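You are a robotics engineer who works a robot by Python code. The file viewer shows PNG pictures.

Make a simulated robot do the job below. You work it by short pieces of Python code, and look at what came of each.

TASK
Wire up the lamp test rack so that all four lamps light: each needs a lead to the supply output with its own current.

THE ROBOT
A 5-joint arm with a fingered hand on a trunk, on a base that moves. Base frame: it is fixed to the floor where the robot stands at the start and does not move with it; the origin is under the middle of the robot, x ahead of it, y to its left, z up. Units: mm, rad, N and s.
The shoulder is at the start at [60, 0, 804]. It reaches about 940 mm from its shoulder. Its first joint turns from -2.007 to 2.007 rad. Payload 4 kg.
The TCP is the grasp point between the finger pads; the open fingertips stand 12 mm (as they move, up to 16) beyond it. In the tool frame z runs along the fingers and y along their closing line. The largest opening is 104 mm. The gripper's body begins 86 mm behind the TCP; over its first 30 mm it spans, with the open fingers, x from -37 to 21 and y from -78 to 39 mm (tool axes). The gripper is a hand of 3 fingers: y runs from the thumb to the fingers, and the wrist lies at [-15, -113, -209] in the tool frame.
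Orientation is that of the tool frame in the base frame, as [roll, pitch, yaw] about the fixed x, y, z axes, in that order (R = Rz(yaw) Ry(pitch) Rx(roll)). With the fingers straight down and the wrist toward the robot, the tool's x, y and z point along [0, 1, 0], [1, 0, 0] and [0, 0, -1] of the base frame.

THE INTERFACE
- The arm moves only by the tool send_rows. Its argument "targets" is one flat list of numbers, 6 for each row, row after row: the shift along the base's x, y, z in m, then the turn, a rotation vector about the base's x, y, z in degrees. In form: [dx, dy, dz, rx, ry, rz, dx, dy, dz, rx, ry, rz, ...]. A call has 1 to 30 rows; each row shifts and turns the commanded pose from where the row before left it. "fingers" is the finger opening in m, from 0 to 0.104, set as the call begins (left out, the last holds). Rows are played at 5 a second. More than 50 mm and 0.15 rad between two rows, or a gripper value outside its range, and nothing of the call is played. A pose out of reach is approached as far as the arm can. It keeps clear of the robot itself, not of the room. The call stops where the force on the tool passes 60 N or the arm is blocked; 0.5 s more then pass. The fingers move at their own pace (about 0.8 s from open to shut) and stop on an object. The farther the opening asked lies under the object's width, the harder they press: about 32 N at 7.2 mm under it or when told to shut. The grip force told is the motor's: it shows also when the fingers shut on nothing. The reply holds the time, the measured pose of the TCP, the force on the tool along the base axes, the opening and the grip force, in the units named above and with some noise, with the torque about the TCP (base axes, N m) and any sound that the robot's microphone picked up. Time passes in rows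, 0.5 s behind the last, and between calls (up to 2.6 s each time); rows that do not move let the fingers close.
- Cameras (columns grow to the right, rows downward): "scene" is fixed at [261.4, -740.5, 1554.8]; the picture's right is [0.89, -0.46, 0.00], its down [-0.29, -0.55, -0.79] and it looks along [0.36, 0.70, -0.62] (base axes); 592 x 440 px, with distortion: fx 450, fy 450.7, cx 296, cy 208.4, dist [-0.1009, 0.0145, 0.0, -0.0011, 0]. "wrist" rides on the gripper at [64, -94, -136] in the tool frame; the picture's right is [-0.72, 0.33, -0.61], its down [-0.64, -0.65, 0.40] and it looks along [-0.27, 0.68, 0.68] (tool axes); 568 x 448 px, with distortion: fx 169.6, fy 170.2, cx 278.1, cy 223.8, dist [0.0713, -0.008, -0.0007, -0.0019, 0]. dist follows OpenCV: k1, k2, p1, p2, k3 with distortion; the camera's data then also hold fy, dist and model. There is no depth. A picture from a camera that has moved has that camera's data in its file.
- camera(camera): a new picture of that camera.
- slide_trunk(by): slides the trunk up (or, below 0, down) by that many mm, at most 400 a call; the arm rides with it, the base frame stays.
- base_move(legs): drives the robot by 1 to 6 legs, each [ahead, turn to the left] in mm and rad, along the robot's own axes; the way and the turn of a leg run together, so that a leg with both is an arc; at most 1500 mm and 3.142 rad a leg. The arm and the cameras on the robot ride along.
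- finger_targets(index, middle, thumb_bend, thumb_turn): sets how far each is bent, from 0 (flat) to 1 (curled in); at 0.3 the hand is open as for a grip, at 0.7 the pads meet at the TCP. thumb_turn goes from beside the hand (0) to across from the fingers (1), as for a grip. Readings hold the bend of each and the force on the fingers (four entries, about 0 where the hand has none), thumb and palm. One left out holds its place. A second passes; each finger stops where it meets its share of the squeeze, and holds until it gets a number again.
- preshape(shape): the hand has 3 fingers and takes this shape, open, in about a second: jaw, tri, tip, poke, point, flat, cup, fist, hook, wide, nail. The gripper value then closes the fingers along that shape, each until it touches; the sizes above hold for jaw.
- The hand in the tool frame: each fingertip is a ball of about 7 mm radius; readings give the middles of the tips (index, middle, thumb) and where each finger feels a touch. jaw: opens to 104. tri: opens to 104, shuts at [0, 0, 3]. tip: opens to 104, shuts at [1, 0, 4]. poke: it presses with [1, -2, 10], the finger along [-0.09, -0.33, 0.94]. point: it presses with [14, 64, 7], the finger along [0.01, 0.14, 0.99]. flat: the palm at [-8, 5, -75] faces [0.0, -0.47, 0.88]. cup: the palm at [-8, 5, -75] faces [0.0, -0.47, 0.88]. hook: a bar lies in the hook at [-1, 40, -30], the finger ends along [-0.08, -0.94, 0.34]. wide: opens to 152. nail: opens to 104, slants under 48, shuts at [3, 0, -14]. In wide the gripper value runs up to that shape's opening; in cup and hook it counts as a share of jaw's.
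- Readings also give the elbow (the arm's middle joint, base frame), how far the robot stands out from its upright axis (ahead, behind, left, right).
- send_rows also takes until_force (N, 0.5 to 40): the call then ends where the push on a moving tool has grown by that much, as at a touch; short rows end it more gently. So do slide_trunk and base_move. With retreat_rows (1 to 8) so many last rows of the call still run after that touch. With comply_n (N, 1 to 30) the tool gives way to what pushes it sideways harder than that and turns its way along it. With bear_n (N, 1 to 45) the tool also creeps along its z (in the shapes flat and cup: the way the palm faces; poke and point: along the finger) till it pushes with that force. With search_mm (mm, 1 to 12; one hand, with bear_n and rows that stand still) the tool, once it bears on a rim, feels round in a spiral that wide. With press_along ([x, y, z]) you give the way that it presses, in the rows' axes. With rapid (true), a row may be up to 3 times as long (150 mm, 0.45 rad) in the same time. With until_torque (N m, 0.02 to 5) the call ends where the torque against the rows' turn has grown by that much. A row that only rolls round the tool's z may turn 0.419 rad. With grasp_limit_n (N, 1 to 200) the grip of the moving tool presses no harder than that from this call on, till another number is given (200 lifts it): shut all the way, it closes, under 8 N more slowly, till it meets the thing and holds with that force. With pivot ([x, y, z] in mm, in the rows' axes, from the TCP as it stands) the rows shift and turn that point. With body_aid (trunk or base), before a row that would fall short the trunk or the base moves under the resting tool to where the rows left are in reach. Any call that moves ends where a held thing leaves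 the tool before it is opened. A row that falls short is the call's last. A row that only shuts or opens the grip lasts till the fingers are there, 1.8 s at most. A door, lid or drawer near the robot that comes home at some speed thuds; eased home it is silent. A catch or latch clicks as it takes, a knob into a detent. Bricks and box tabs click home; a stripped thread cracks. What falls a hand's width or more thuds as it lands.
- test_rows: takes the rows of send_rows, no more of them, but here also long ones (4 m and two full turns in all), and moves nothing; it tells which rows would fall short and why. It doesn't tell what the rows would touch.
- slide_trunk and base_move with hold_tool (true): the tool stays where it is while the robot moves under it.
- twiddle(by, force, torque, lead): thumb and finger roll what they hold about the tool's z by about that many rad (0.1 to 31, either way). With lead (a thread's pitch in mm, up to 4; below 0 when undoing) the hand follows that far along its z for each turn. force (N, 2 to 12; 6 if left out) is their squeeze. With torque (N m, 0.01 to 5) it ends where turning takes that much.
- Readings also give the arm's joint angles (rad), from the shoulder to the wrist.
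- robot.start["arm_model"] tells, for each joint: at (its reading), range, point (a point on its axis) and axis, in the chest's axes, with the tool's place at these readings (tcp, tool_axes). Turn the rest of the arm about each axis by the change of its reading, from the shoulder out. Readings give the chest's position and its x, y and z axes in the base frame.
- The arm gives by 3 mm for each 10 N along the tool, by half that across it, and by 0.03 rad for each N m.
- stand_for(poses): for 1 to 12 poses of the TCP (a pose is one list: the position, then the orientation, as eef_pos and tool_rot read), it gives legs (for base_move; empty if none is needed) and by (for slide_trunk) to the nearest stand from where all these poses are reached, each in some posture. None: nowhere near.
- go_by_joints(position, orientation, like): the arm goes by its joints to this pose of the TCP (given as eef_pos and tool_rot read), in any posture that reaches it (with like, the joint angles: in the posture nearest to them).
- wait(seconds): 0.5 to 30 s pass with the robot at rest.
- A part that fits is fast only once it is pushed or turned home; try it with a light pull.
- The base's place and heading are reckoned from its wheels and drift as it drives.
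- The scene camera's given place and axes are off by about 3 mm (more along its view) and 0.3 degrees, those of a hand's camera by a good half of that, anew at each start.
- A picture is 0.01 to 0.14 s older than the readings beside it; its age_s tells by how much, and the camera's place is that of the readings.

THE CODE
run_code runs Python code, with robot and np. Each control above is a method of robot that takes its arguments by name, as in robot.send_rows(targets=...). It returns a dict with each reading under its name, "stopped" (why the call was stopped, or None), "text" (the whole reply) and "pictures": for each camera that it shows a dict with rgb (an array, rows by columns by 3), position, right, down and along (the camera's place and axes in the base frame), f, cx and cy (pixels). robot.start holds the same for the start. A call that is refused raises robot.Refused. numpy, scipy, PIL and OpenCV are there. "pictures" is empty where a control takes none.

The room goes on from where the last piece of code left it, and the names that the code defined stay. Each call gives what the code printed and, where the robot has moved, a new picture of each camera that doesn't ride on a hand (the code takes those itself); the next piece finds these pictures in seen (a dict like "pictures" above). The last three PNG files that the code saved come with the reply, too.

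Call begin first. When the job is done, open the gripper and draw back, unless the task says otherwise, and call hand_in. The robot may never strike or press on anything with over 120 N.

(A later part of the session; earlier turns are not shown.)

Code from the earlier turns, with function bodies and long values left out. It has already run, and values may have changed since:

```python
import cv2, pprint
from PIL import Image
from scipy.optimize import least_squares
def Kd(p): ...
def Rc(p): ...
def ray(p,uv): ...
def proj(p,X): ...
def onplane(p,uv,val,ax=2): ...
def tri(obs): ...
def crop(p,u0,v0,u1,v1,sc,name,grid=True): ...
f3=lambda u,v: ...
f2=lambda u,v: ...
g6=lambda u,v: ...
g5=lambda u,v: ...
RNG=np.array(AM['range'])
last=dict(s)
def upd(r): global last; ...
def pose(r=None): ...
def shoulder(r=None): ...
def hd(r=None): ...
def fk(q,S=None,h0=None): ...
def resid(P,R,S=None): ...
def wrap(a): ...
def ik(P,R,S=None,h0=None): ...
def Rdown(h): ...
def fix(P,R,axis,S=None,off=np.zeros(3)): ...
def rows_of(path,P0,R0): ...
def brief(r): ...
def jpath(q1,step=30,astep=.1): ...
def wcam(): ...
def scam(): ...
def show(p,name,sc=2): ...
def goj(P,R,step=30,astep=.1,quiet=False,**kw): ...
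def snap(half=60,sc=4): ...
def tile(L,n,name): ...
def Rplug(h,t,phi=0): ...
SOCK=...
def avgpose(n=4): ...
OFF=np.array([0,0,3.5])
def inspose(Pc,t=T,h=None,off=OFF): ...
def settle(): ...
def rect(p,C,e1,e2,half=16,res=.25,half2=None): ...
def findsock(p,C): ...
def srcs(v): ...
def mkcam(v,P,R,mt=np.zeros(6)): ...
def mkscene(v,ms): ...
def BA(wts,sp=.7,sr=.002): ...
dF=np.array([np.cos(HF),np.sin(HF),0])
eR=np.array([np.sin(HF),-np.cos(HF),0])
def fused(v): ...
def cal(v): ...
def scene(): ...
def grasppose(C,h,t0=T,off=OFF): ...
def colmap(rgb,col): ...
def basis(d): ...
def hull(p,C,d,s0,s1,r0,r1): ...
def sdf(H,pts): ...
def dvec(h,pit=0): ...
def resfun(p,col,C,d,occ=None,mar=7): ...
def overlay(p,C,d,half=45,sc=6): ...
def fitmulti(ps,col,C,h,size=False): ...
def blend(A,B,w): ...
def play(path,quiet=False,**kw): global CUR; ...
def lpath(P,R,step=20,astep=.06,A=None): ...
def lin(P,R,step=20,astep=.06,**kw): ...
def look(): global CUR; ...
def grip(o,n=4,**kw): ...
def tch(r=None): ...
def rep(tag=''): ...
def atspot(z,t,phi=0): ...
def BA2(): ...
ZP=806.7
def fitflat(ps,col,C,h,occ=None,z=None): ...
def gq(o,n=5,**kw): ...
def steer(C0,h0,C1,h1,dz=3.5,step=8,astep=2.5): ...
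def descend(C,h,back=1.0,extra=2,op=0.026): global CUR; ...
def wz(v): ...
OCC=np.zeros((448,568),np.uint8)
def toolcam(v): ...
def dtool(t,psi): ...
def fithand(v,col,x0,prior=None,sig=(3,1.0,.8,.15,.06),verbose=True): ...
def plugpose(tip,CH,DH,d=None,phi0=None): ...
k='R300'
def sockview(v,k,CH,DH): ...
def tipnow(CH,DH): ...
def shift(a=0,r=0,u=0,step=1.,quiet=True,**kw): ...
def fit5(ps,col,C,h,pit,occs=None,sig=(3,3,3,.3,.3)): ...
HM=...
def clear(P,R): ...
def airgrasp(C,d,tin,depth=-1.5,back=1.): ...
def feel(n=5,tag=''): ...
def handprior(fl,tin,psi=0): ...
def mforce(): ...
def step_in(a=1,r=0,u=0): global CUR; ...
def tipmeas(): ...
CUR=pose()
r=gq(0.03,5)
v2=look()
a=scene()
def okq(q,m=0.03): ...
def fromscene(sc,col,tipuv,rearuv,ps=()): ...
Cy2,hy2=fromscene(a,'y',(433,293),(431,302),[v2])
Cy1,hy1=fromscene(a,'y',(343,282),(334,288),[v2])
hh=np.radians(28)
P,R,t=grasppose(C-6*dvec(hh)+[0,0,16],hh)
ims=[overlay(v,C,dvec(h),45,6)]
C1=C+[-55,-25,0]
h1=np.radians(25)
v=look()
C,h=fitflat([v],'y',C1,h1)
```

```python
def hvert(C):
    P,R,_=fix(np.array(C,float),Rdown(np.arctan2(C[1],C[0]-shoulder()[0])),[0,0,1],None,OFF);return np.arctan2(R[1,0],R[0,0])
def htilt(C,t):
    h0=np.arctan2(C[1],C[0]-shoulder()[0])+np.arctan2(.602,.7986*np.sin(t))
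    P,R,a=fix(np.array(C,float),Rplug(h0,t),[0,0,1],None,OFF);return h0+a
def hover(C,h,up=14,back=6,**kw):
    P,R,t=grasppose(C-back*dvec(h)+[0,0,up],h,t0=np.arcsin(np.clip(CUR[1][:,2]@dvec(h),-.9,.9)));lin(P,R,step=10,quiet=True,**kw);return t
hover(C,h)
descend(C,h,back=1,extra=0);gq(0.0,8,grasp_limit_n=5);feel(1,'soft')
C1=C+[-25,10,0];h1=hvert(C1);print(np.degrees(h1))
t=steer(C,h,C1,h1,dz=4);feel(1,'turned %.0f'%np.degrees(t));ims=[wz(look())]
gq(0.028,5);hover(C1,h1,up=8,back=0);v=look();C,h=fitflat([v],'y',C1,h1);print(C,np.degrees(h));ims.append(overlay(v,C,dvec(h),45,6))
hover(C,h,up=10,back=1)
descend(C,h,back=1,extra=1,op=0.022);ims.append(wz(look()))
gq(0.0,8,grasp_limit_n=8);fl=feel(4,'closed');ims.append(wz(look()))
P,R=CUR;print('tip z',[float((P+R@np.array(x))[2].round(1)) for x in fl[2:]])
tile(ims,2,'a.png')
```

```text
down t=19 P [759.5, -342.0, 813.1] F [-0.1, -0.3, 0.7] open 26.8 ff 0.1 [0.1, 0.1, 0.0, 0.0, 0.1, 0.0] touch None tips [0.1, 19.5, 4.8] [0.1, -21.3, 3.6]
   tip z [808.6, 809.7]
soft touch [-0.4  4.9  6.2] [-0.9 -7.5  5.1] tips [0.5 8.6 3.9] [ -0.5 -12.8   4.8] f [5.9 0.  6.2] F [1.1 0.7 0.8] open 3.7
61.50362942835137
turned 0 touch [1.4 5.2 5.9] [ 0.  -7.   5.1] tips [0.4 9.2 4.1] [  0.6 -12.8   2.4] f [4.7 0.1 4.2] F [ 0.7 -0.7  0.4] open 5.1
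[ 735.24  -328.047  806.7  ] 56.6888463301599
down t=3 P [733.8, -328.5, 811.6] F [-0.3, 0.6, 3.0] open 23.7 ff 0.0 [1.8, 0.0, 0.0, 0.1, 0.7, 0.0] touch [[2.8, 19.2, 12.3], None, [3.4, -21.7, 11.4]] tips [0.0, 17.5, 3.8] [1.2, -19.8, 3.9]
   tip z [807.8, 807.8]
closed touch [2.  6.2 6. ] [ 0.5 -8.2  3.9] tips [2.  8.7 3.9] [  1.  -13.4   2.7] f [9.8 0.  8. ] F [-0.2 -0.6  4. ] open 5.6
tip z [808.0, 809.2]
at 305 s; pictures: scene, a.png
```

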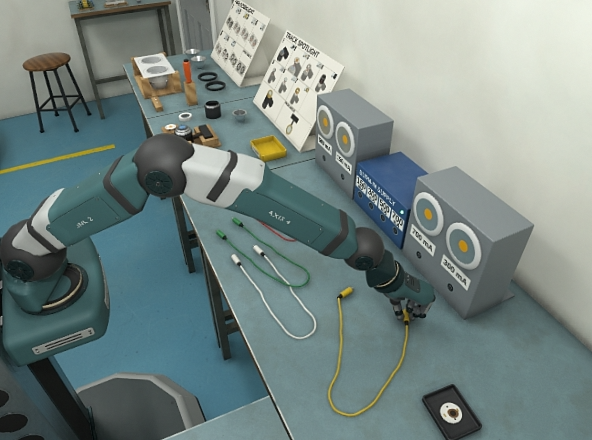

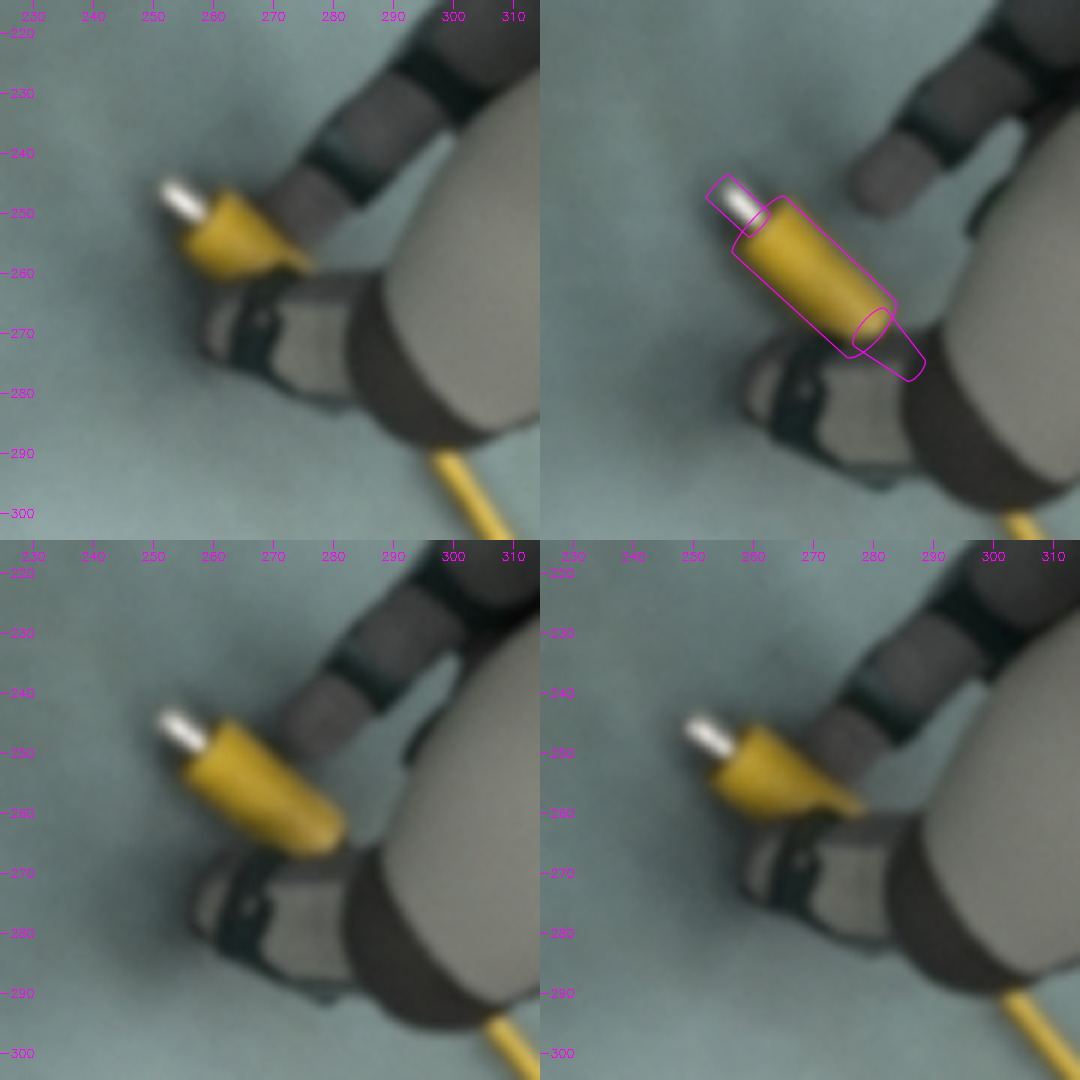

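```python
upd(robot.send_rows(targets=[0,0,.002,0,0,0]*4));CUR=pose();fl=feel(4,'lift');ims=[wz(look())]
gq(0.0,5,grasp_limit_n=12);fl=feel(5,12);v=look();ims.append(wz(v))
XH0=handprior(fl,t);print(XH0);XH,CH,DH=fithand(v,'y',XH0,sig=(3,.5,.7,.05,.15))
tile(ims,2,'a.png')
```

```text
lift touch [2.2 5.3 5.2] [ 1.1 -7.6  4.4] tips [0.7 9.2 4.8] [  1.3 -13.6   2.7] f [7.4 0.  7.2] F [-0.3  0.1 -0.4] open 6.6
12 touch [0.8 5.1 5. ] [ 0.  -7.2  3.8] tips [1.3 8.5 5.2] [ -0.8 -11.8   3. ] f [11.   0.  10.9] F [ 0.  -0.2  0.3] open 5.4
[ 2.    -1.02   1.151  0.     0.   ]
in hand [ 2.207 -1.409  1.49 ] [ 0.261 -2.758] cost 7.8 pin tip [26.17  -2.67   5.109]
at 313 s; pictures: scene, a.png
```

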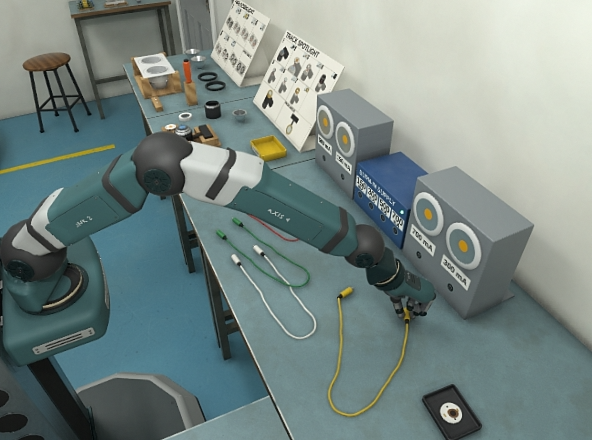

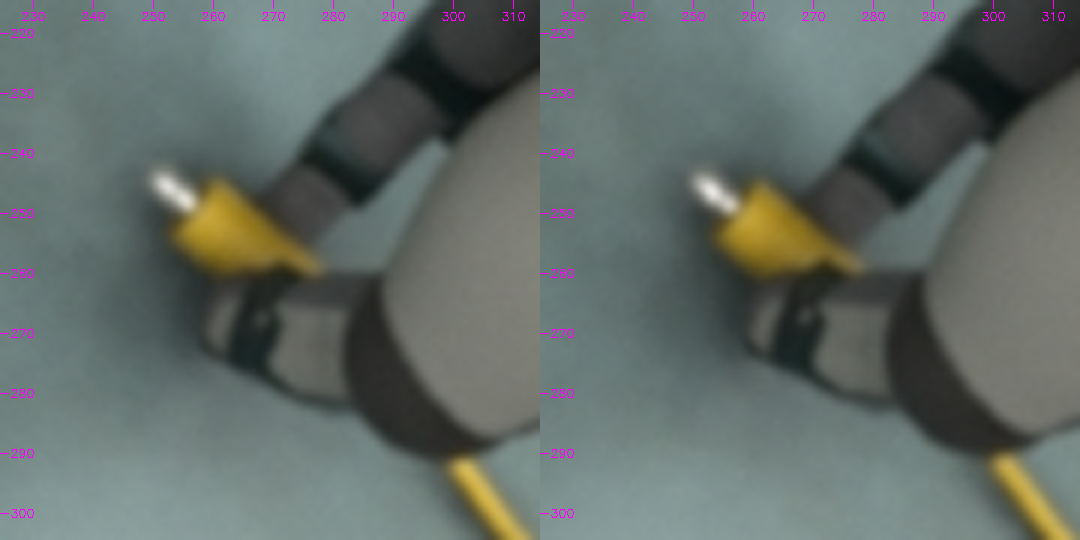

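```python
gq(0.0,4,grasp_limit_n=7)
P,R=CUR;Cc=P+R@OFF;Cc[2]=ZP;h0=np.arctan2(R[1,0],R[0,0])
h1=htilt(Cc,np.radians(46));print(np.degrees([h0,h1]))
ims=[]
for f0,f1 in ((0,.5),(.5,.8),(.8,1)):
    t=steer(Cc,h0+(h1-h0)*f0,Cc,h0+(h1-h0)*f1,dz=4.5,astep=2);fl=feel(2,'t %.0f'%np.degrees(t));v=look();ims.append(wz(v))
    if fl is None: break
    XH0=handprior(fl,t-.15);XH,CH,DH=fithand(v,'y',XH0,sig=(3,.5,.7,.15,.15));print(CUR[0]+CUR[1]@OFF)
a=scene();P,R=CUR;ims.append(overlay(a,P+R@CH,R@DH,30,9))
tile(ims,2,'a.png')
```

```text
[56.647 15.821]
t 19 touch [0.6 4.8 5.3] [-0.3 -8.   4.4] tips [0.8 8.8 4. ] [  0.5 -12.8   2.8] f [6.6 0.  6.6] F [ 0. -0. -0.] open 7.8
in hand [ 2.299 -1.386  2.341] [ 9.627 -0.432] cost 6.6 pin tip [25.537 -1.585 10.206]
[ 734.374 -328.981  811.299]
t 33 touch [1.  4.8 5.2] [ 0.4 -7.8  3.8] tips [0.8 8.8 4. ] [  0.5 -12.8   2.8] f [6.9 0.  6.6] F [-0.2  0.1  0.3] open 7.8
in hand [ 3.028 -1.518  1.5  ] [21.656  0.745] cost 5.6 pin tip [24.565 -1.167 14.867]
[ 734.066 -329.944  811.945]
t 46 touch [-2.2  1.   6.2] [-1.9 -5.2  6. ] tips [2.  4.2 2.7] [ 2.2 -8.2  0. ] f [2.2 0.  3.6] F [-0.5  0.8  4. ] open 6.2
in hand [ 5.465 -2.523  9.495] [45.59  -4.548] cost 6.1 pin tip [13.772 -4.859 31.126]
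[ 733.984 -328.656  813.12 ]
at 327 s; pictures: scene, a.png
```

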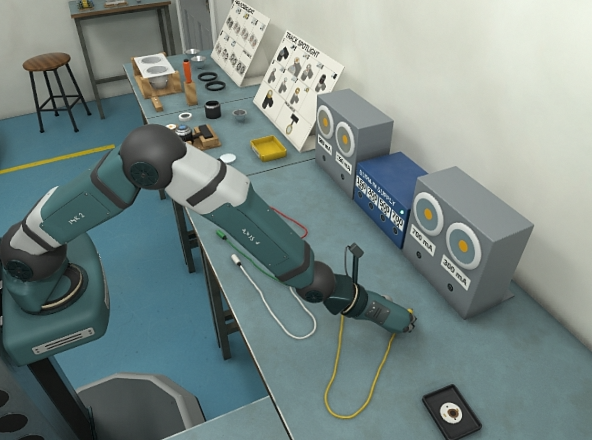

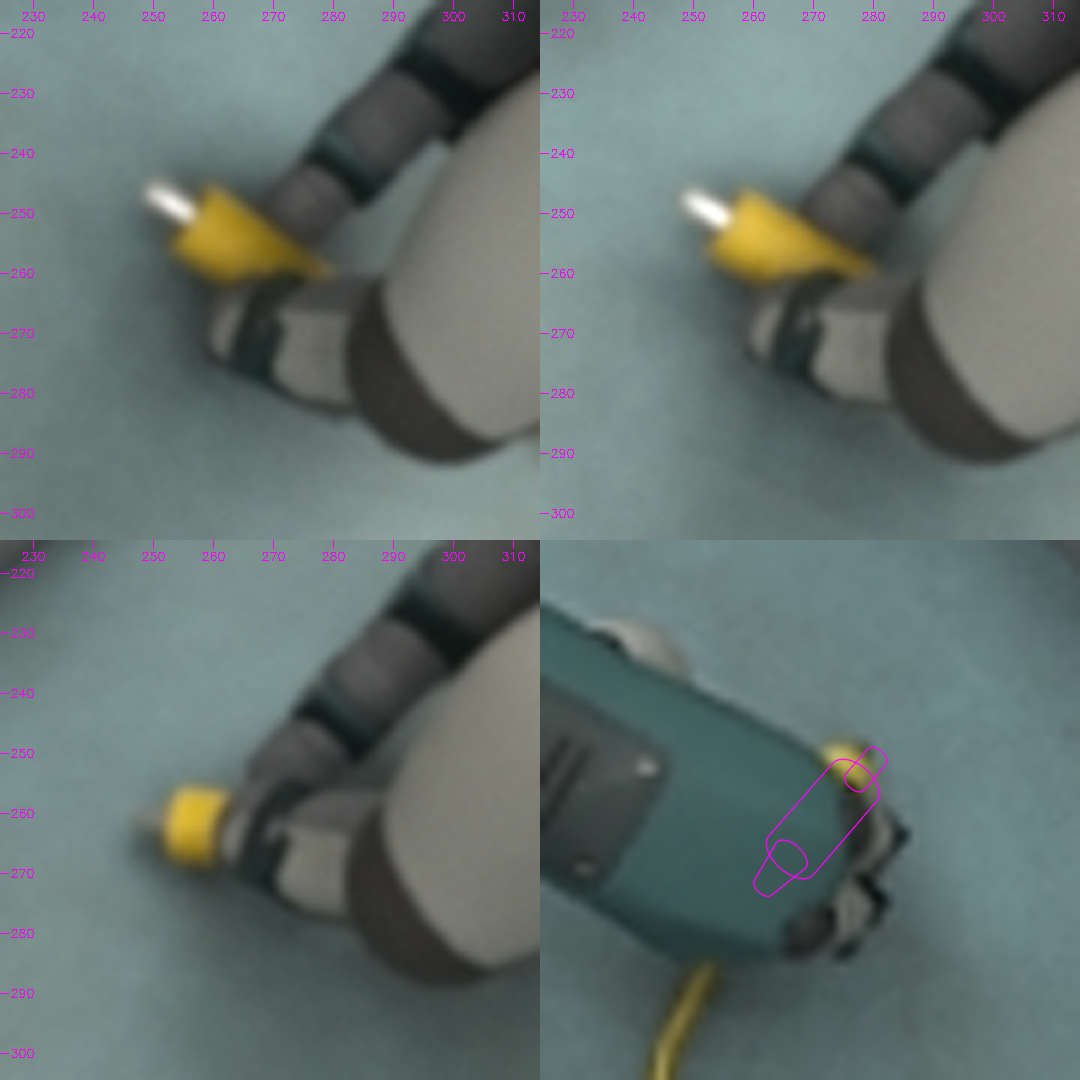

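```python
upd(robot.send_rows(targets=[0,0,.002,0,0,0]*2,fingers=0.028));gq(0.028,3);CUR=pose()
lin(*fix(CUR[0]+[0,0,30],CUR[1],CUR[1][:,1])[:2],quiet=True)
v=look();C,h=fitflat([v],'y',Cc+3*dvec(h1),h1,occ=None);print(C,np.degrees(h))
r=upd(robot.preshape(shape='nail'));r=gq(0.024,7);print(r['fingertips'],r['bend'],r['opening'])
OFF_TIP=np.array([0,0,3.5]);OFF_NAIL=np.array([2.5,0,-14.3]);OFF[:]=OFF_NAIL
v2=look()
P,R,t=grasppose(C,h);print(np.degrees(t),np.degrees(htilt(C,np.radians(38))))
tile([overlay(v,C,dvec(h),45,6),overlay(v2,C,dvec(h),45,6)],2,'a.png')
```

```text
[ 728.407 -332.78   806.7  ] 49.41978457422659
[[1.8, 19.1, -14.3], [-8.6, -3.5, -47.2], [3.0, -19.6, -14.5]] [0.71, 0.93, 0.5, 1.0] 24.9
8.342386355923956 20.398130982017566
at 335 s; pictures: scene, a.png
```

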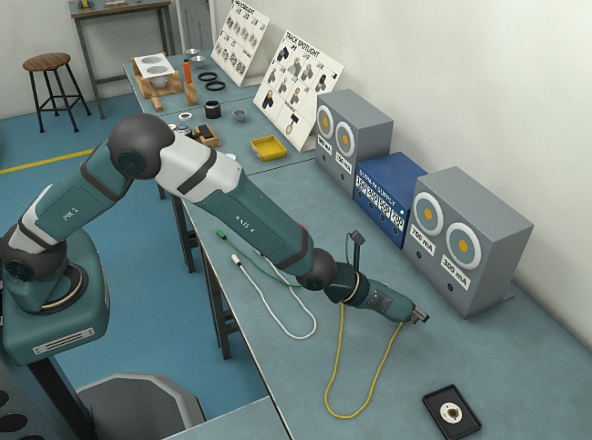

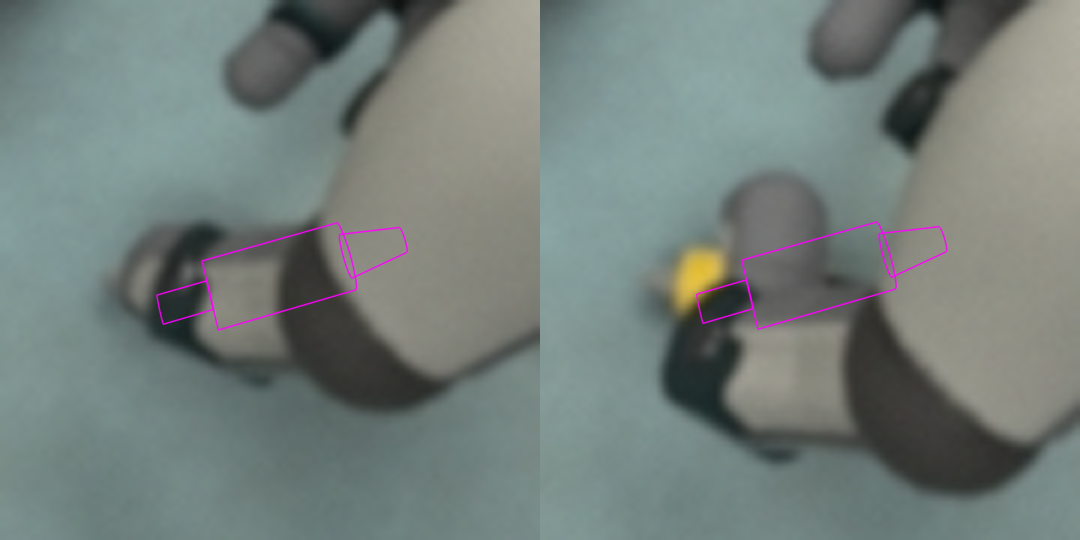

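```python
def locate(C,h,col,ht=None,back=38,up=28,use_scene=False):
    ht=h if ht is None else ht
    hover(C,ht,up=up,back=back);v=look()
    C2,h2=fitflat([v],col,C,h);print('plug',C2,np.degrees(h2).round(1));return C2,h2,overlay(v,C2,dvec(h2),45,6)
C,h,im=locate(Cc+4*dvec(h1),np.radians(21),'y');Image.fromarray(im).save('a.png')
P,R,t=grasppose(C,h);print(np.degrees(t))
```

```text
plug [ 737.583 -323.376  806.7  ] 26.2
31.15197108806396
at 337 s; pictures: scene, a.png
```

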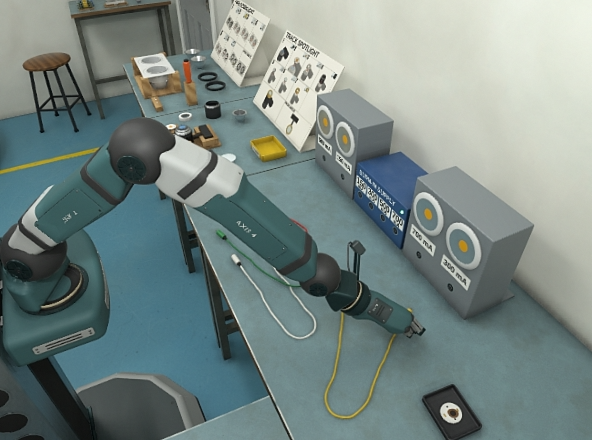

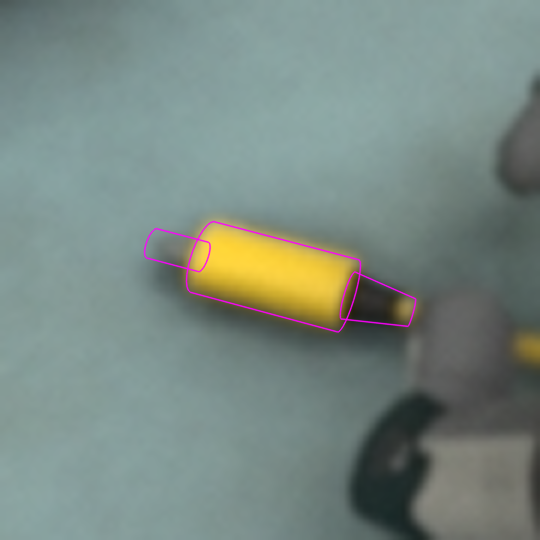

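```python
hh=np.radians(24)
hover(C,hh,up=20,back=1.5)
t=descend(C,hh,back=1.5,extra=0,op=0.024)
print(last['fingertips']);v=look();Image.fromarray(wz(v)).save('a.png')
```

```text
down t=34 P [742.0, -322.7, 795.6] F [-0.7, -0.6, 1.9] open 24.9 ff 0.0 [0.1, 1.5, 0.0, 0.0, 0.0, 0.0] touch [None, [-12.1, 0.7, -23.8], None] tips [3.6, 19.8, -14.4] [3.0, -19.6, -14.5]
   tip z [809.6, 809.2]
[[3.6, 19.8, -14.4], [-8.8, -2.8, -47.0], [3.0, -19.6, -14.5]]
at 342 s; pictures: scene, a.png
```

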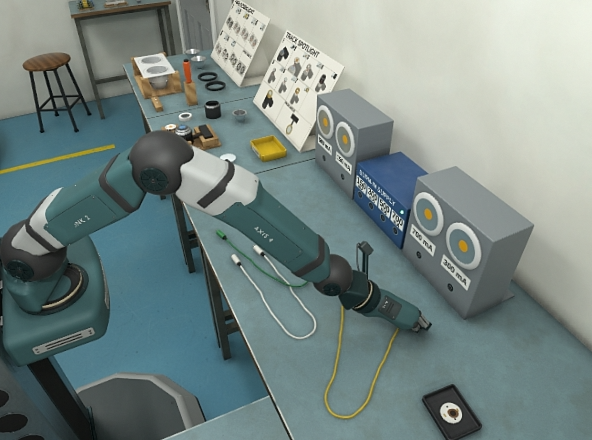

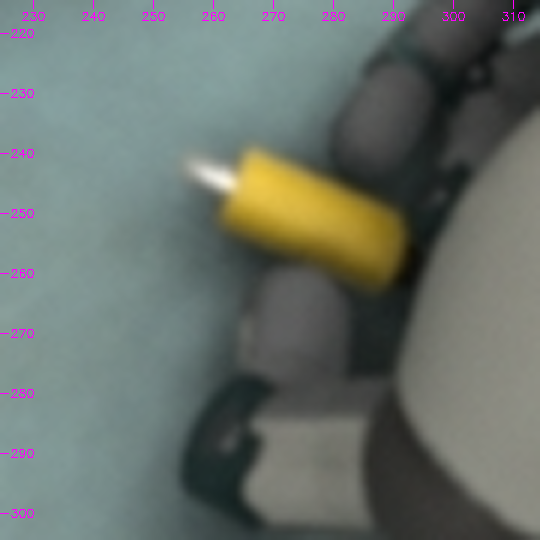

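```python
r=gq(0.0,9,grasp_limit_n=7);print(r.get('touch'),r['fingertips'],r['bend']);fl=feel(3,'closed');print(last.get('touch'));ims=[wz(look())]
upd(robot.send_rows(targets=[0,0,.002,0,0,0]*4));CUR=pose();fl=feel(4,'lift');print(last.get('touch'),last['fingertips']);ims.append(wz(look()))
gq(0.0,5,grasp_limit_n=12);fl=feel(5,12);print(last.get('touch'),last['fingertips']);v=look();ims.append(wz(v))
a=scene();P,R=CUR;u,w=proj(a,P+R@OFF).astype(int);ims.append(crop(a,u-30,w-30,u+30,w+30,9,None))
tile(ims,2,'a.png')
```

```text
[[3.1, 5.4, -13.0], None, [2.0, -8.0, -14.1]] [[3.1, 8.9, -14.2], [-7.4, -2.1, -58.0], [1.6, -13.1, -15.1]] [0.75, 1.0, 0.5, 1.0]
closed touch [  2.7   4.8 -13.1] [  2.   -7.9 -13.8] tips [  3.1   8.9 -14.2] [  1.6 -13.1 -15.1] f [5.8 0.1 5.9] F [0.5 0.2 0.6] open 7.7
[[2.4, 5.1, -13.0], None, [2.2, -8.0, -13.9]]
lift touch [  2.6   4.8 -12.9] [  2.   -7.4 -14. ] tips [  3.3   9.3 -14.2] [  2.6 -13.2 -15.2] f [6.3 0.  6. ] F [-0.2 -0.   0.1] open 7.8
[[2.8, 5.1, -12.7], None, [2.0, -7.0, -14.3]] [[3.4, 9.4, -14.2], [-7.4, -2.1, -58.0], [3.0, -13.2, -15.2]]
12 touch [  2.9   4.9 -12.3] [  3.2  -8.  -13.2] tips [  3.1   8.8 -14.4] [  2.9 -13.3 -14.5] f [10.1  0.  10.1] F [-0.1  0.  -0.3] open 6.4
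[[2.7, 4.7, -12.3], None, [3.1, -7.5, -13.1]] [[3.1, 8.8, -14.4], [-7.4, -2.1, -58.0], [2.9, -13.3, -14.5]]
at 356 s; pictures: scene, a.png
```

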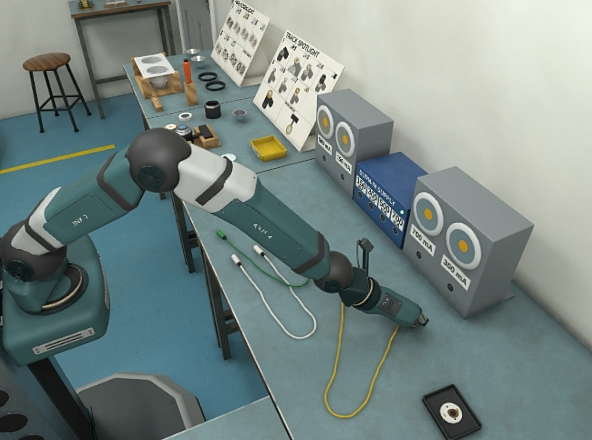

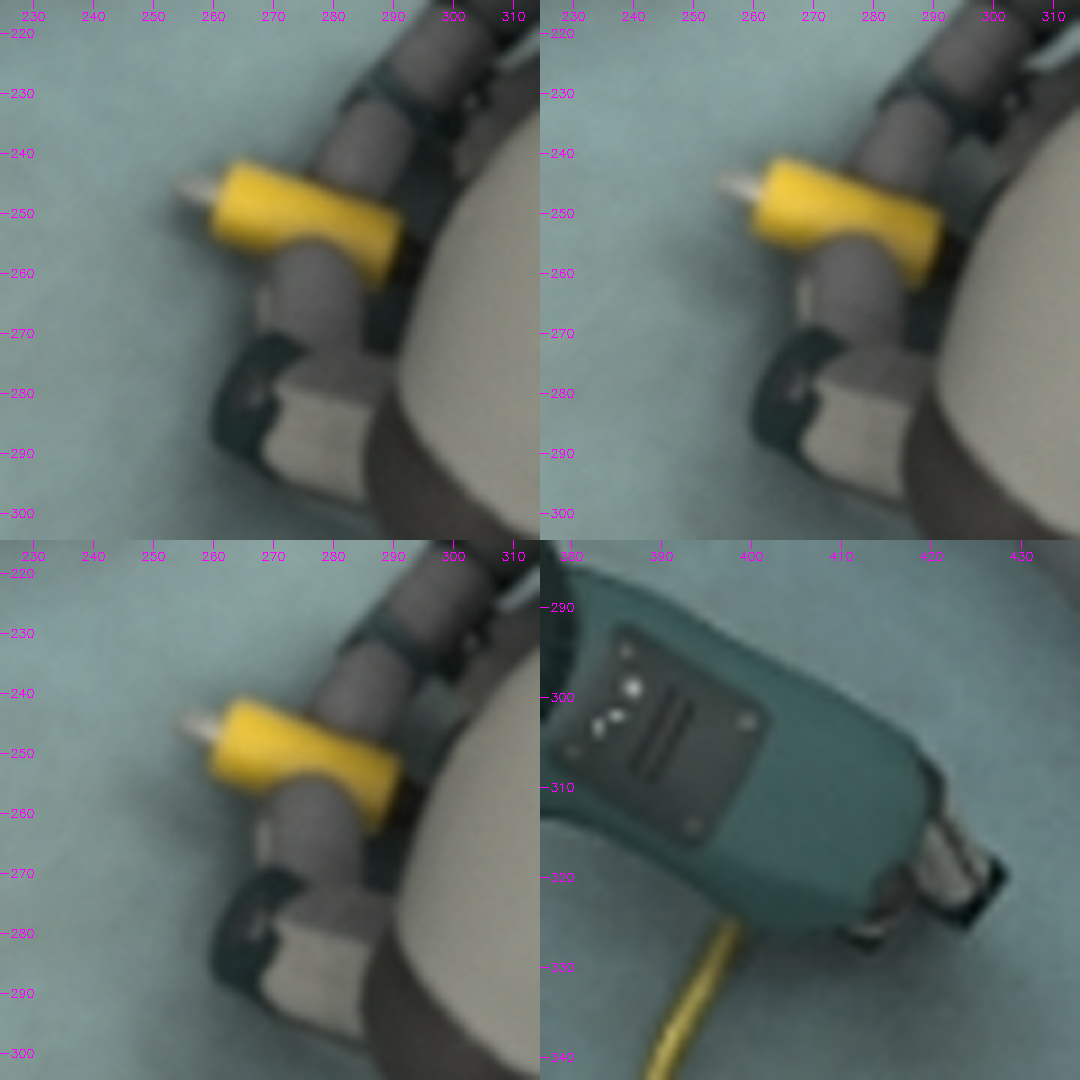

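```python
gq(0.0,4,grasp_limit_n=2)
r=upd(robot.send_rows(targets=[0,0,-.0015,0,0,0]*10,until_force=2.5));brief(r)
for i in range(5):
    upd(robot.send_rows(targets=[0,0,-.001,0,0,0]));r=rep('+1');P,R=pose();print('   tip z',[float((P+R@np.array(x))[2].round(1)) for x in r['fingertips']][::2])
    if r['contact_force'][2]>6: break
CUR=pose();ims=[wz(look())]
gq(0.0,5,grasp_limit_n=8);feel(3,'8');ims.append(wz(look()))
upd(robot.send_rows(targets=[0,0,.002,0,0,0]*5));CUR=pose();fl=feel(4,'lift');ims.append(wz(look()))
tile(ims,3,'a.png')
```

```text
t 359.1 P [740.2, -322.4, 795.3] rot [3.139, -0.59, 0.42] F [-0.3, -0.3, 1.4] T [0.01, -0.01, 0.0] open 6.5 ff 2.2 stop stopped in row 7: the force on the tool changed by as much as was asked; the commanded pose now lies on the row's line, as far along as the tool got
   > touch: [[3.0, 4.5, -11.7], -, [2.5, -8.3, -12.2]]
   > stopped in row 7: the force on the tool changed by as much as was asked; the commanded pose now lies on the row's line, as far along as the tool got
+1 P [740.1, -322.4, 795.1] F [-0.2, -0.7, 2.5] open 6.5 ff 1.4 [3.7, 0.1, 0.0, 0.0, 4.3, 0.1] touch [[2.8, 5.7, -11.6], None, [2.9, -8.2, -11.9]] tips [2.9, 9.1, -13.4] [2.9, -14.4, -14.1]
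   tip z [807.9, 808.4]
+1 P [740.1, -322.5, 795.1] F [0.0, 0.1, 2.1] open 6.5 ff 2.1 [3.7, 0.0, 0.1, 0.0, 4.3, 0.0] touch [[3.0, 5.1, -12.3], None, [1.7, -7.8, -11.9]] tips [2.9, 9.1, -13.4] [2.9, -14.4, -14.1]
   tip z [807.9, 808.4]
+1 P [740.1, -322.2, 794.8] F [0.5, 0.1, 3.6] open 6.6 ff 1.9 [4.8, 0.0, 0.0, 0.0, 5.6, 0.1] touch [[2.3, 5.4, -11.6], None, [0.9, -10.0, -10.9]] tips [2.5, 9.5, -12.5] [2.9, -14.4, -14.1]
   tip z [806.6, 808.1]
+1 P [740.6, -321.8, 795.1] F [0.7, 0.8, 6.2] open 6.6 ff 2.1 [5.6, 0.0, 0.0, 0.0, 6.7, 0.0] touch [[2.5, 6.5, -11.7], None, [1.0, -9.9, -10.8]] tips [3.2, 8.7, -12.8] [2.9, -14.4, -14.1]
   tip z [807.5, 808.4]
8 touch [  2.8   4.8 -12.8] [  0.9  -8.7 -11.8] tips [  3.3   8.9 -13.6] [  3.8 -12.8 -14.7] f [ 8.4  0.  10.4] F [1.3 1.9 6. ] open 6.6
lift touch [  2.1   5.4 -12.3] [  1.5  -7.9 -13. ] tips [  3.2   8.6 -12.8] [  2.3 -12.3 -14.7] f [6.8 0.  6.8] F [ 0.1 -0.1 -0.6] open 6.1
at 371 s; pictures: scene, a.png
```

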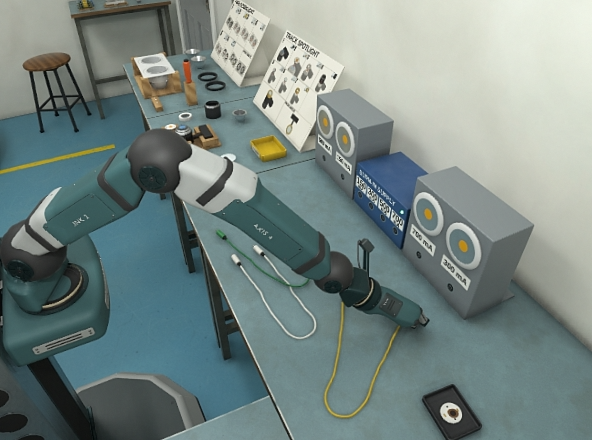

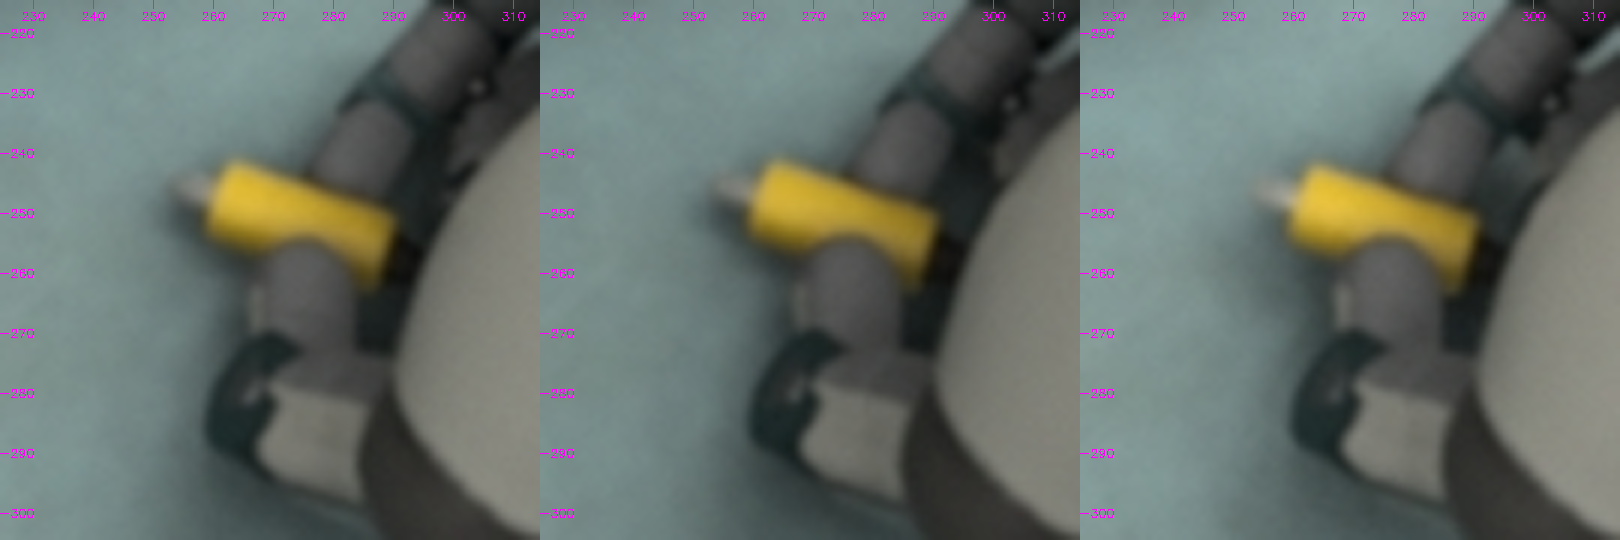

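```python
OCC_TIP=OCC.copy()
OCC=np.zeros((448,568),np.uint8);cv2.ellipse(OCC,(276,262),(10,10),0,0,360,1,-1);cv2.fillPoly(OCC,[np.array([(266,262),(286,262),(290,268),(293,252),(300,238),(330,238),(330,310),(256,310),(258,275)])],1)
ims=[]
for lim in (10,14):
    gq(0.0,4,grasp_limit_n=lim)
    for j in range(2):
        fl=feel(5,lim)
        if fl is None: break
    v=look();XH0=handprior(fl,t);XH,CH,DH=fithand(v,'y',XH0,sig=(3,.5,.7,.05,.1));print(XH0);ims.append(overlay(toolcam(v),CH,DH,40,8))
tile(ims,2,'a.png')
for kk in ('R300','S150','L500'): P,R=plugpose(SOCK[kk]+10*dF,CH,DH);print(kk,ik(P,R),clear(P,R))
```

```text
10 touch [  2.1   5.  -11.8] [  3.2  -7.9 -12. ] tips [  3.2   8.6 -12.8] [  2.8 -12.6 -14.9] f [8.9 0.  8.7] F [-0.4 -0.5  0.1] open 5.9
10 touch [  2.3   5.  -12. ] [  3.2  -7.9 -12.1] tips [  3.2   8.6 -12.8] [  2.8 -12.6 -14.9] f [8.9 0.1 8.7] F [-0.2  0.2 -0.2] open 5.9
in hand [ 3.695 -1.544  2.312] [40.221  0.408] cost 15.3 pin tip [22.153 -1.346  5.348]
[ 2.    -1.45   3.199  0.594  0.   ]
14 touch [  3.2   5.2 -11. ] [  3.1  -7.9 -12.1] tips [  3.2   8.6 -12.8] [  2.8 -12.6 -14.9] f [12.7  0.  12.4] F [-0.1 -0.1 -0.4] open 5.5
14 touch [  2.8   4.9 -11.1] [  3.   -8.1 -12.1] tips [  3.2   8.6 -12.8] [  2.8 -12.6 -14.9] f [12.7  0.  12.4] F [-0.3  0.1 -0.1] open 5.5
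in hand [ 3.718 -1.507  2.431] [40.308  0.768] cost 17.1 pin tip [22.063 -1.135  5.483]
[ 2.    -1.64   3.712  0.594  0.   ]
R300 [0.459 1.076 0.    0.918 0.    0.535 1.53 ] bench itip:17 mPIP:22 iDIP:24 | face itip:-1 ttip:0 iDIP:8
S150 [-0.03   0.878  0.     1.295  0.     0.414  2.11 ] bench mPIP:12 itip:14 iDIP:16 | face itip:-0 ttip:1 iDIP:8
L500 [-0.306  1.003  0.     1.079  0.     0.468  2.437] bench mPIP:8 iPIP:8 iDIP:12 | face itip:-0 ttip:1 iDIP:8
at 385 s; pictures: scene, a.png
```

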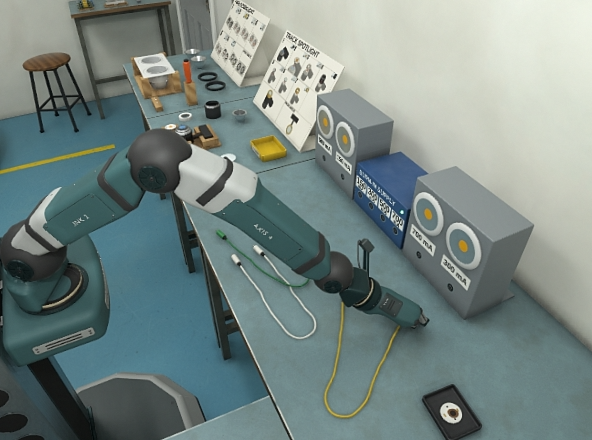

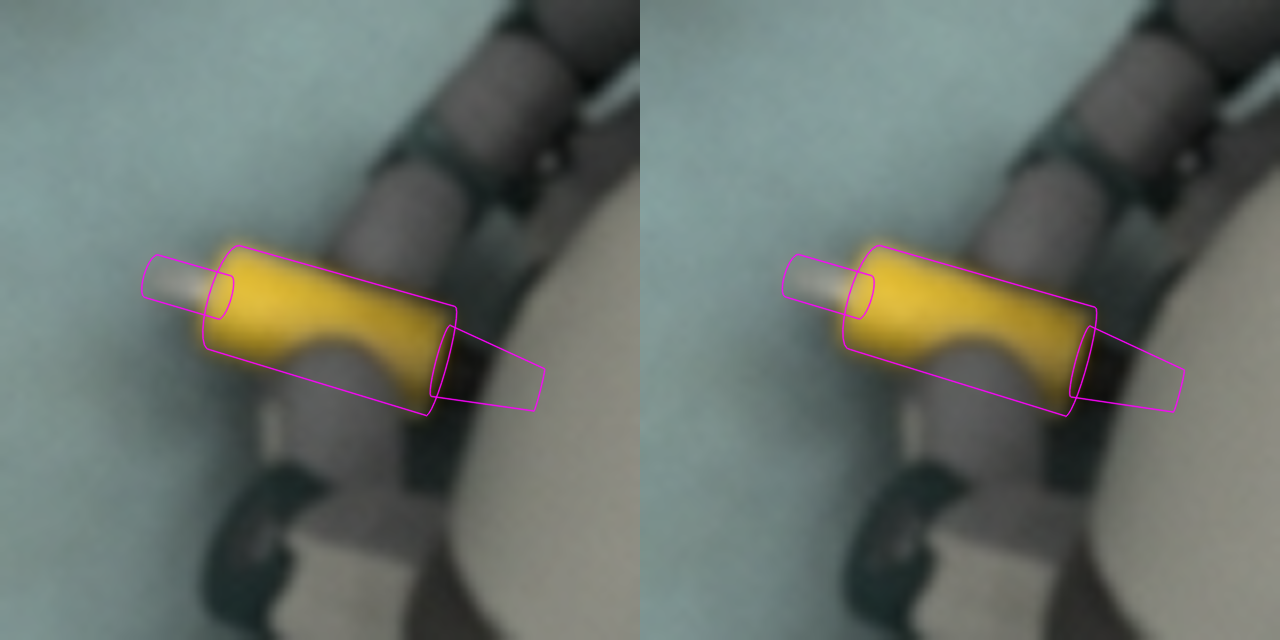

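```python
HM_TIP=dict(HM);HM.update(itip=(3,14,-14,8),iDIP=(3,33,-21,9),iPIP=(5,47,-42,10),ttip=(3,-14,-14,8),tIP=(2,-38,-22,11),tMCP=(2,-45,-55,14),mPIP=(-16,30,-34,11),mDIP=(-12,2,-38,9))
gq(0.0,3,grasp_limit_n=12)
PSI0=np.radians(-1.)
def refit(col,n=3,tag='',psi=None,sigpsi=.02):
    global XH,CH,DH
    fl=feel(n,tag)
    if fl is None: return None
    v=look();a,b=fl[:2];pr=XH.copy();pr[1]=(a[1]+b[1])/2;pr[4]=PSI0 if psi is None else psi
    XH,CH,DH=fithand(v,col,XH,pr,sig=(3,.4,.7,.2,sigpsi));return v
v=refit('y')
def aim(col,dist=6):
    lin(*plugpose(SOCK[k]-dist*dF,CH,DH),step=5,astep=.04,quiet=True)
    v=refit(col,tag='aim')
    if v is None: return None
    X,sc_,ab=findsock(v,SOCK[k]);e=tipnow(CH,DH);print('tip',e.round(1),'socket seen off by right %.1f down %.1f (%.2f)'%(*ab,sc_),'| dir',np.degrees([(CUR[1]@DH)@eR,(CUR[1]@DH)[2]]).round(1),clear(*CUR));return v,e,ab
k='R300'
lin(*fix(CUR[0]+[0,0,22],CUR[1],CUR[1]@DH)[:2],step=6,quiet=True)
lin(*plugpose(SOCK[k]-45*dF,CH,DH),step=8,astep=.04,quiet=True)
v,e,ab=aim('y',20)
v,e,ab=aim('y',6)
a=scene();P,R=CUR
tile([sockview(v,k,CH,DH),cv2.resize(overlay(a,P+R@CH,R@DH,30,12),(880,880))],2,'a.png')
```

```text
touch [  4.1   5.  -11.2] [  3.9  -7.8 -11.3] tips [  4.4   8.9 -12.8] [  2.8 -12.6 -14.9] f [11.3  0.  11. ] F [-0.2  0.4 -0.3] open 5.5
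in hand [ 4.308 -1.486  1.75 ] [41.882  0.102] cost 14.7 pin tip [22.407 -1.436  5.901]
aim touch [  3.7   4.8 -11.1] [  3.7  -7.6 -12. ] tips [  4.4   8.9 -12.8] [  4.7 -11.9 -15.1] f [10.4  0.  10.1] F [-0.6  0.2 -0.1] open 5.4
in hand [ 4.498 -1.695  1.765] [37.724  0.468] cost 16.0 pin tip [23.96  -1.462  4.533]
tip [-20.3   0.9   1.9] socket seen off by right 0.9 down 0.2 (0.70) | dir [2.1 3.4] bench mPIP:23 iDIP:27 itip:32 | face itip:40 ttip:40 tIP:43
aim touch [  3.8   4.7 -11. ] [  3.6  -7.8 -12.3] tips [  4.4   8.9 -12.8] [  4.7 -11.9 -15.1] f [10.4  0.  10.1] F [ 0.1 -0.3  0.3] open 5.4
in hand [ 4.474 -1.866  1.718] [37.2    0.574] cost 18.7 pin tip [24.141 -1.581  4.283]
tip [-5.6  0.1  0.7] socket seen off by right 1.2 down 0.4 (0.70) | dir [0.4 0.4] bench mPIP:25 iDIP:27 itip:32 | face itip:25 ttip:25 tIP:28
at 401 s; pictures: scene, a.png
```

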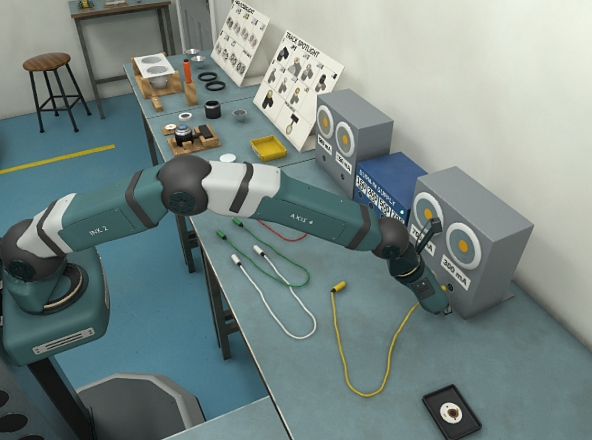

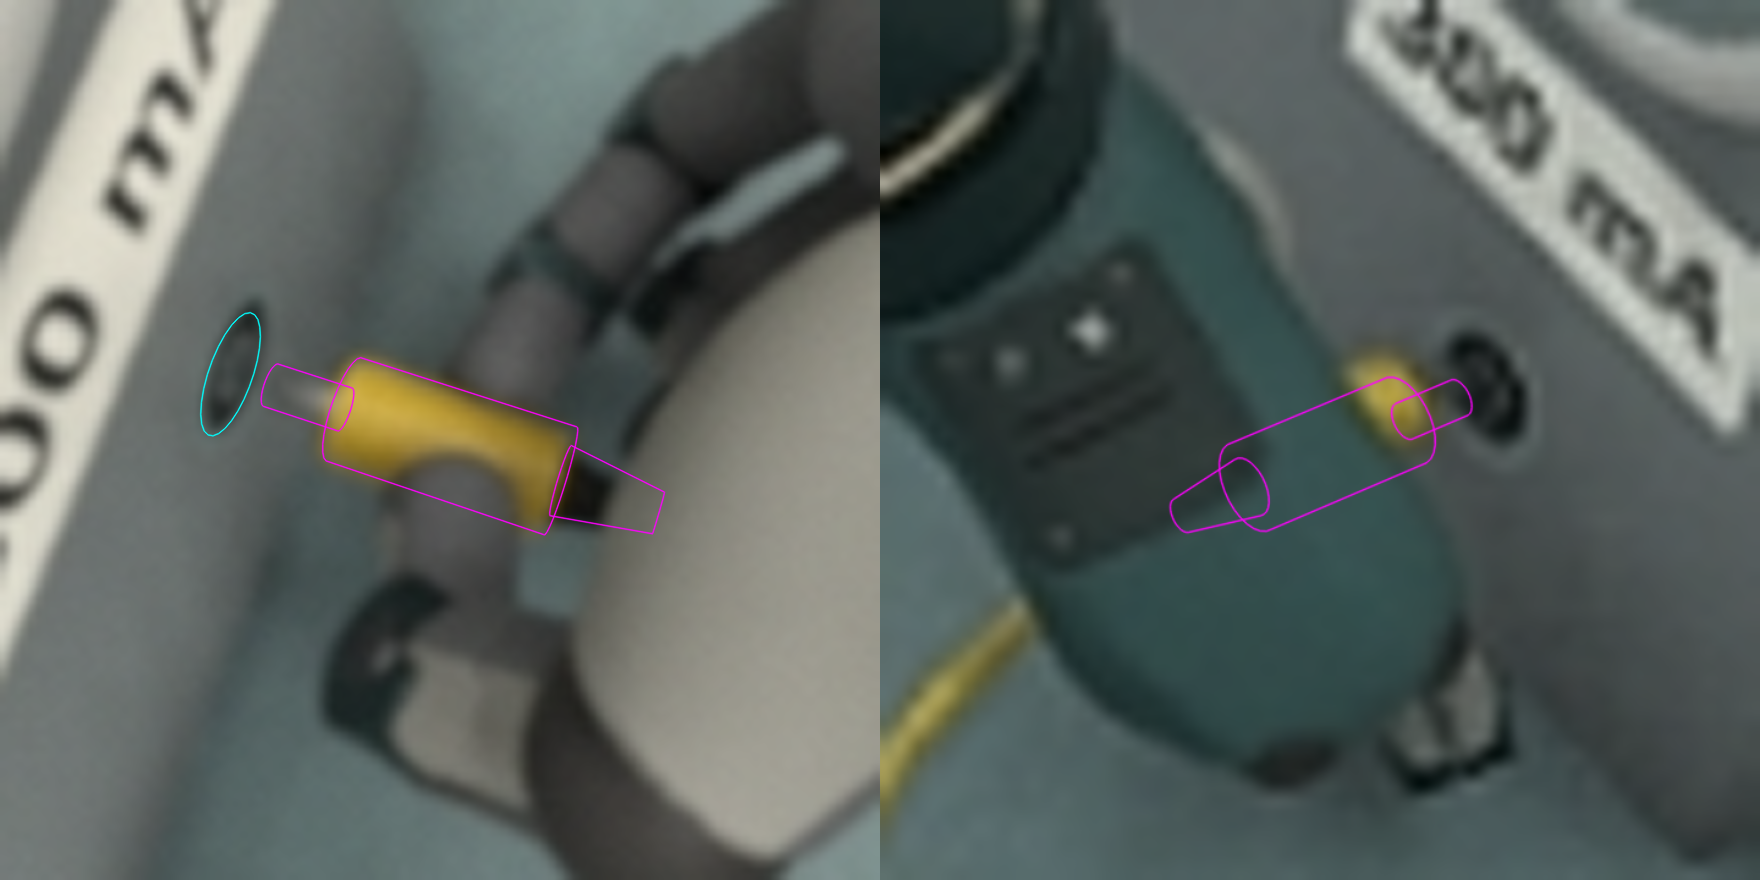

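```python
def shiftcam(p,dv):
    c=dict(p);c['position']=np.array(p['position'])+dv;return c
def scenemask(a):
    x=a['rgb'].astype(float);r,g,b=x[...,0],x[...,1],x[...,2]
    m=((g-r>14)&(g<105)&(b>r+5)).astype(np.uint8);return cv2.dilate(m,np.ones((3,3),np.uint8))
def jointfit(v,col,ab,a=None,show_=True):
    a=a or scene();P,R=v['fp'];dv=-(ab[0]*eR);P=P+dv
    c=toolcam(v);x=XH.copy();pr=XH.copy();sig=np.array([3,.7,1.,.2,.08]);m=scenemask(a)
    def cd(x):
        d=dtool(x[3],x[4]);n=np.array([-np.sin(x[3]),0,np.cos(x[3])]);return OFF+x[0]*d+[0,x[1],0]+x[2]*n,d
    x=np.r_[x,0,0,0]
    for it in range(3):
        C,d=cd(x);f=resfun(c,col,C,d,occ=OCC,mar=4);g=resfun(a,col,P+x[5:]+R@C,R@d,occ=m,mar=5)
        def F(x):
            C,d=cd(x);return np.r_[f(C,d)/.5,g(P+x[5:]+R@C,R@d)/.25,(x[:5]-pr)/sig,x[5:]/.7]
        x=least_squares(F,x,x_scale=[1,1,1,.05,.05,1,1,1],max_nfev=25).x
    C,d=cd(x);tip=P+x[5:]+R@(C+24*d)-SOCK[k];dw=R@d
    print('joint',x[:3].round(1),np.degrees(x[3:5]).round(1),x[5:].round(1),'tip',np.array([tip@dF,tip@eR,tip[2]]).round(1),'dir',np.degrees([dw@eR,dw[2]]).round(1))
    return x,C,d,[overlay(c,C,d,36,10),overlay(a,P+x[5:]+R@C,dw,30,12)]
a=scene();print(findsock(a,SOCK[k])[1:],findsock(a,SOCK['R700'])[1:])
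x,C_,d_,ims=jointfit(v,'y',ab,a);tile(ims,2,'a.png')
```

```text
(np.float32(0.74186087), (np.float64(0.15625), np.float64(-0.34375))) (np.float32(0.44439113), (np.float64(-4.28125), np.float64(-6.09375)))
joint [ 4.4 -2.9  0.4] [39.7  2.9] [1.2 0.4 1.1] tip [-4.6 -1.5  1.8] dir [ 1.3 -2.9]
at 401 s; pictures: a.png
```

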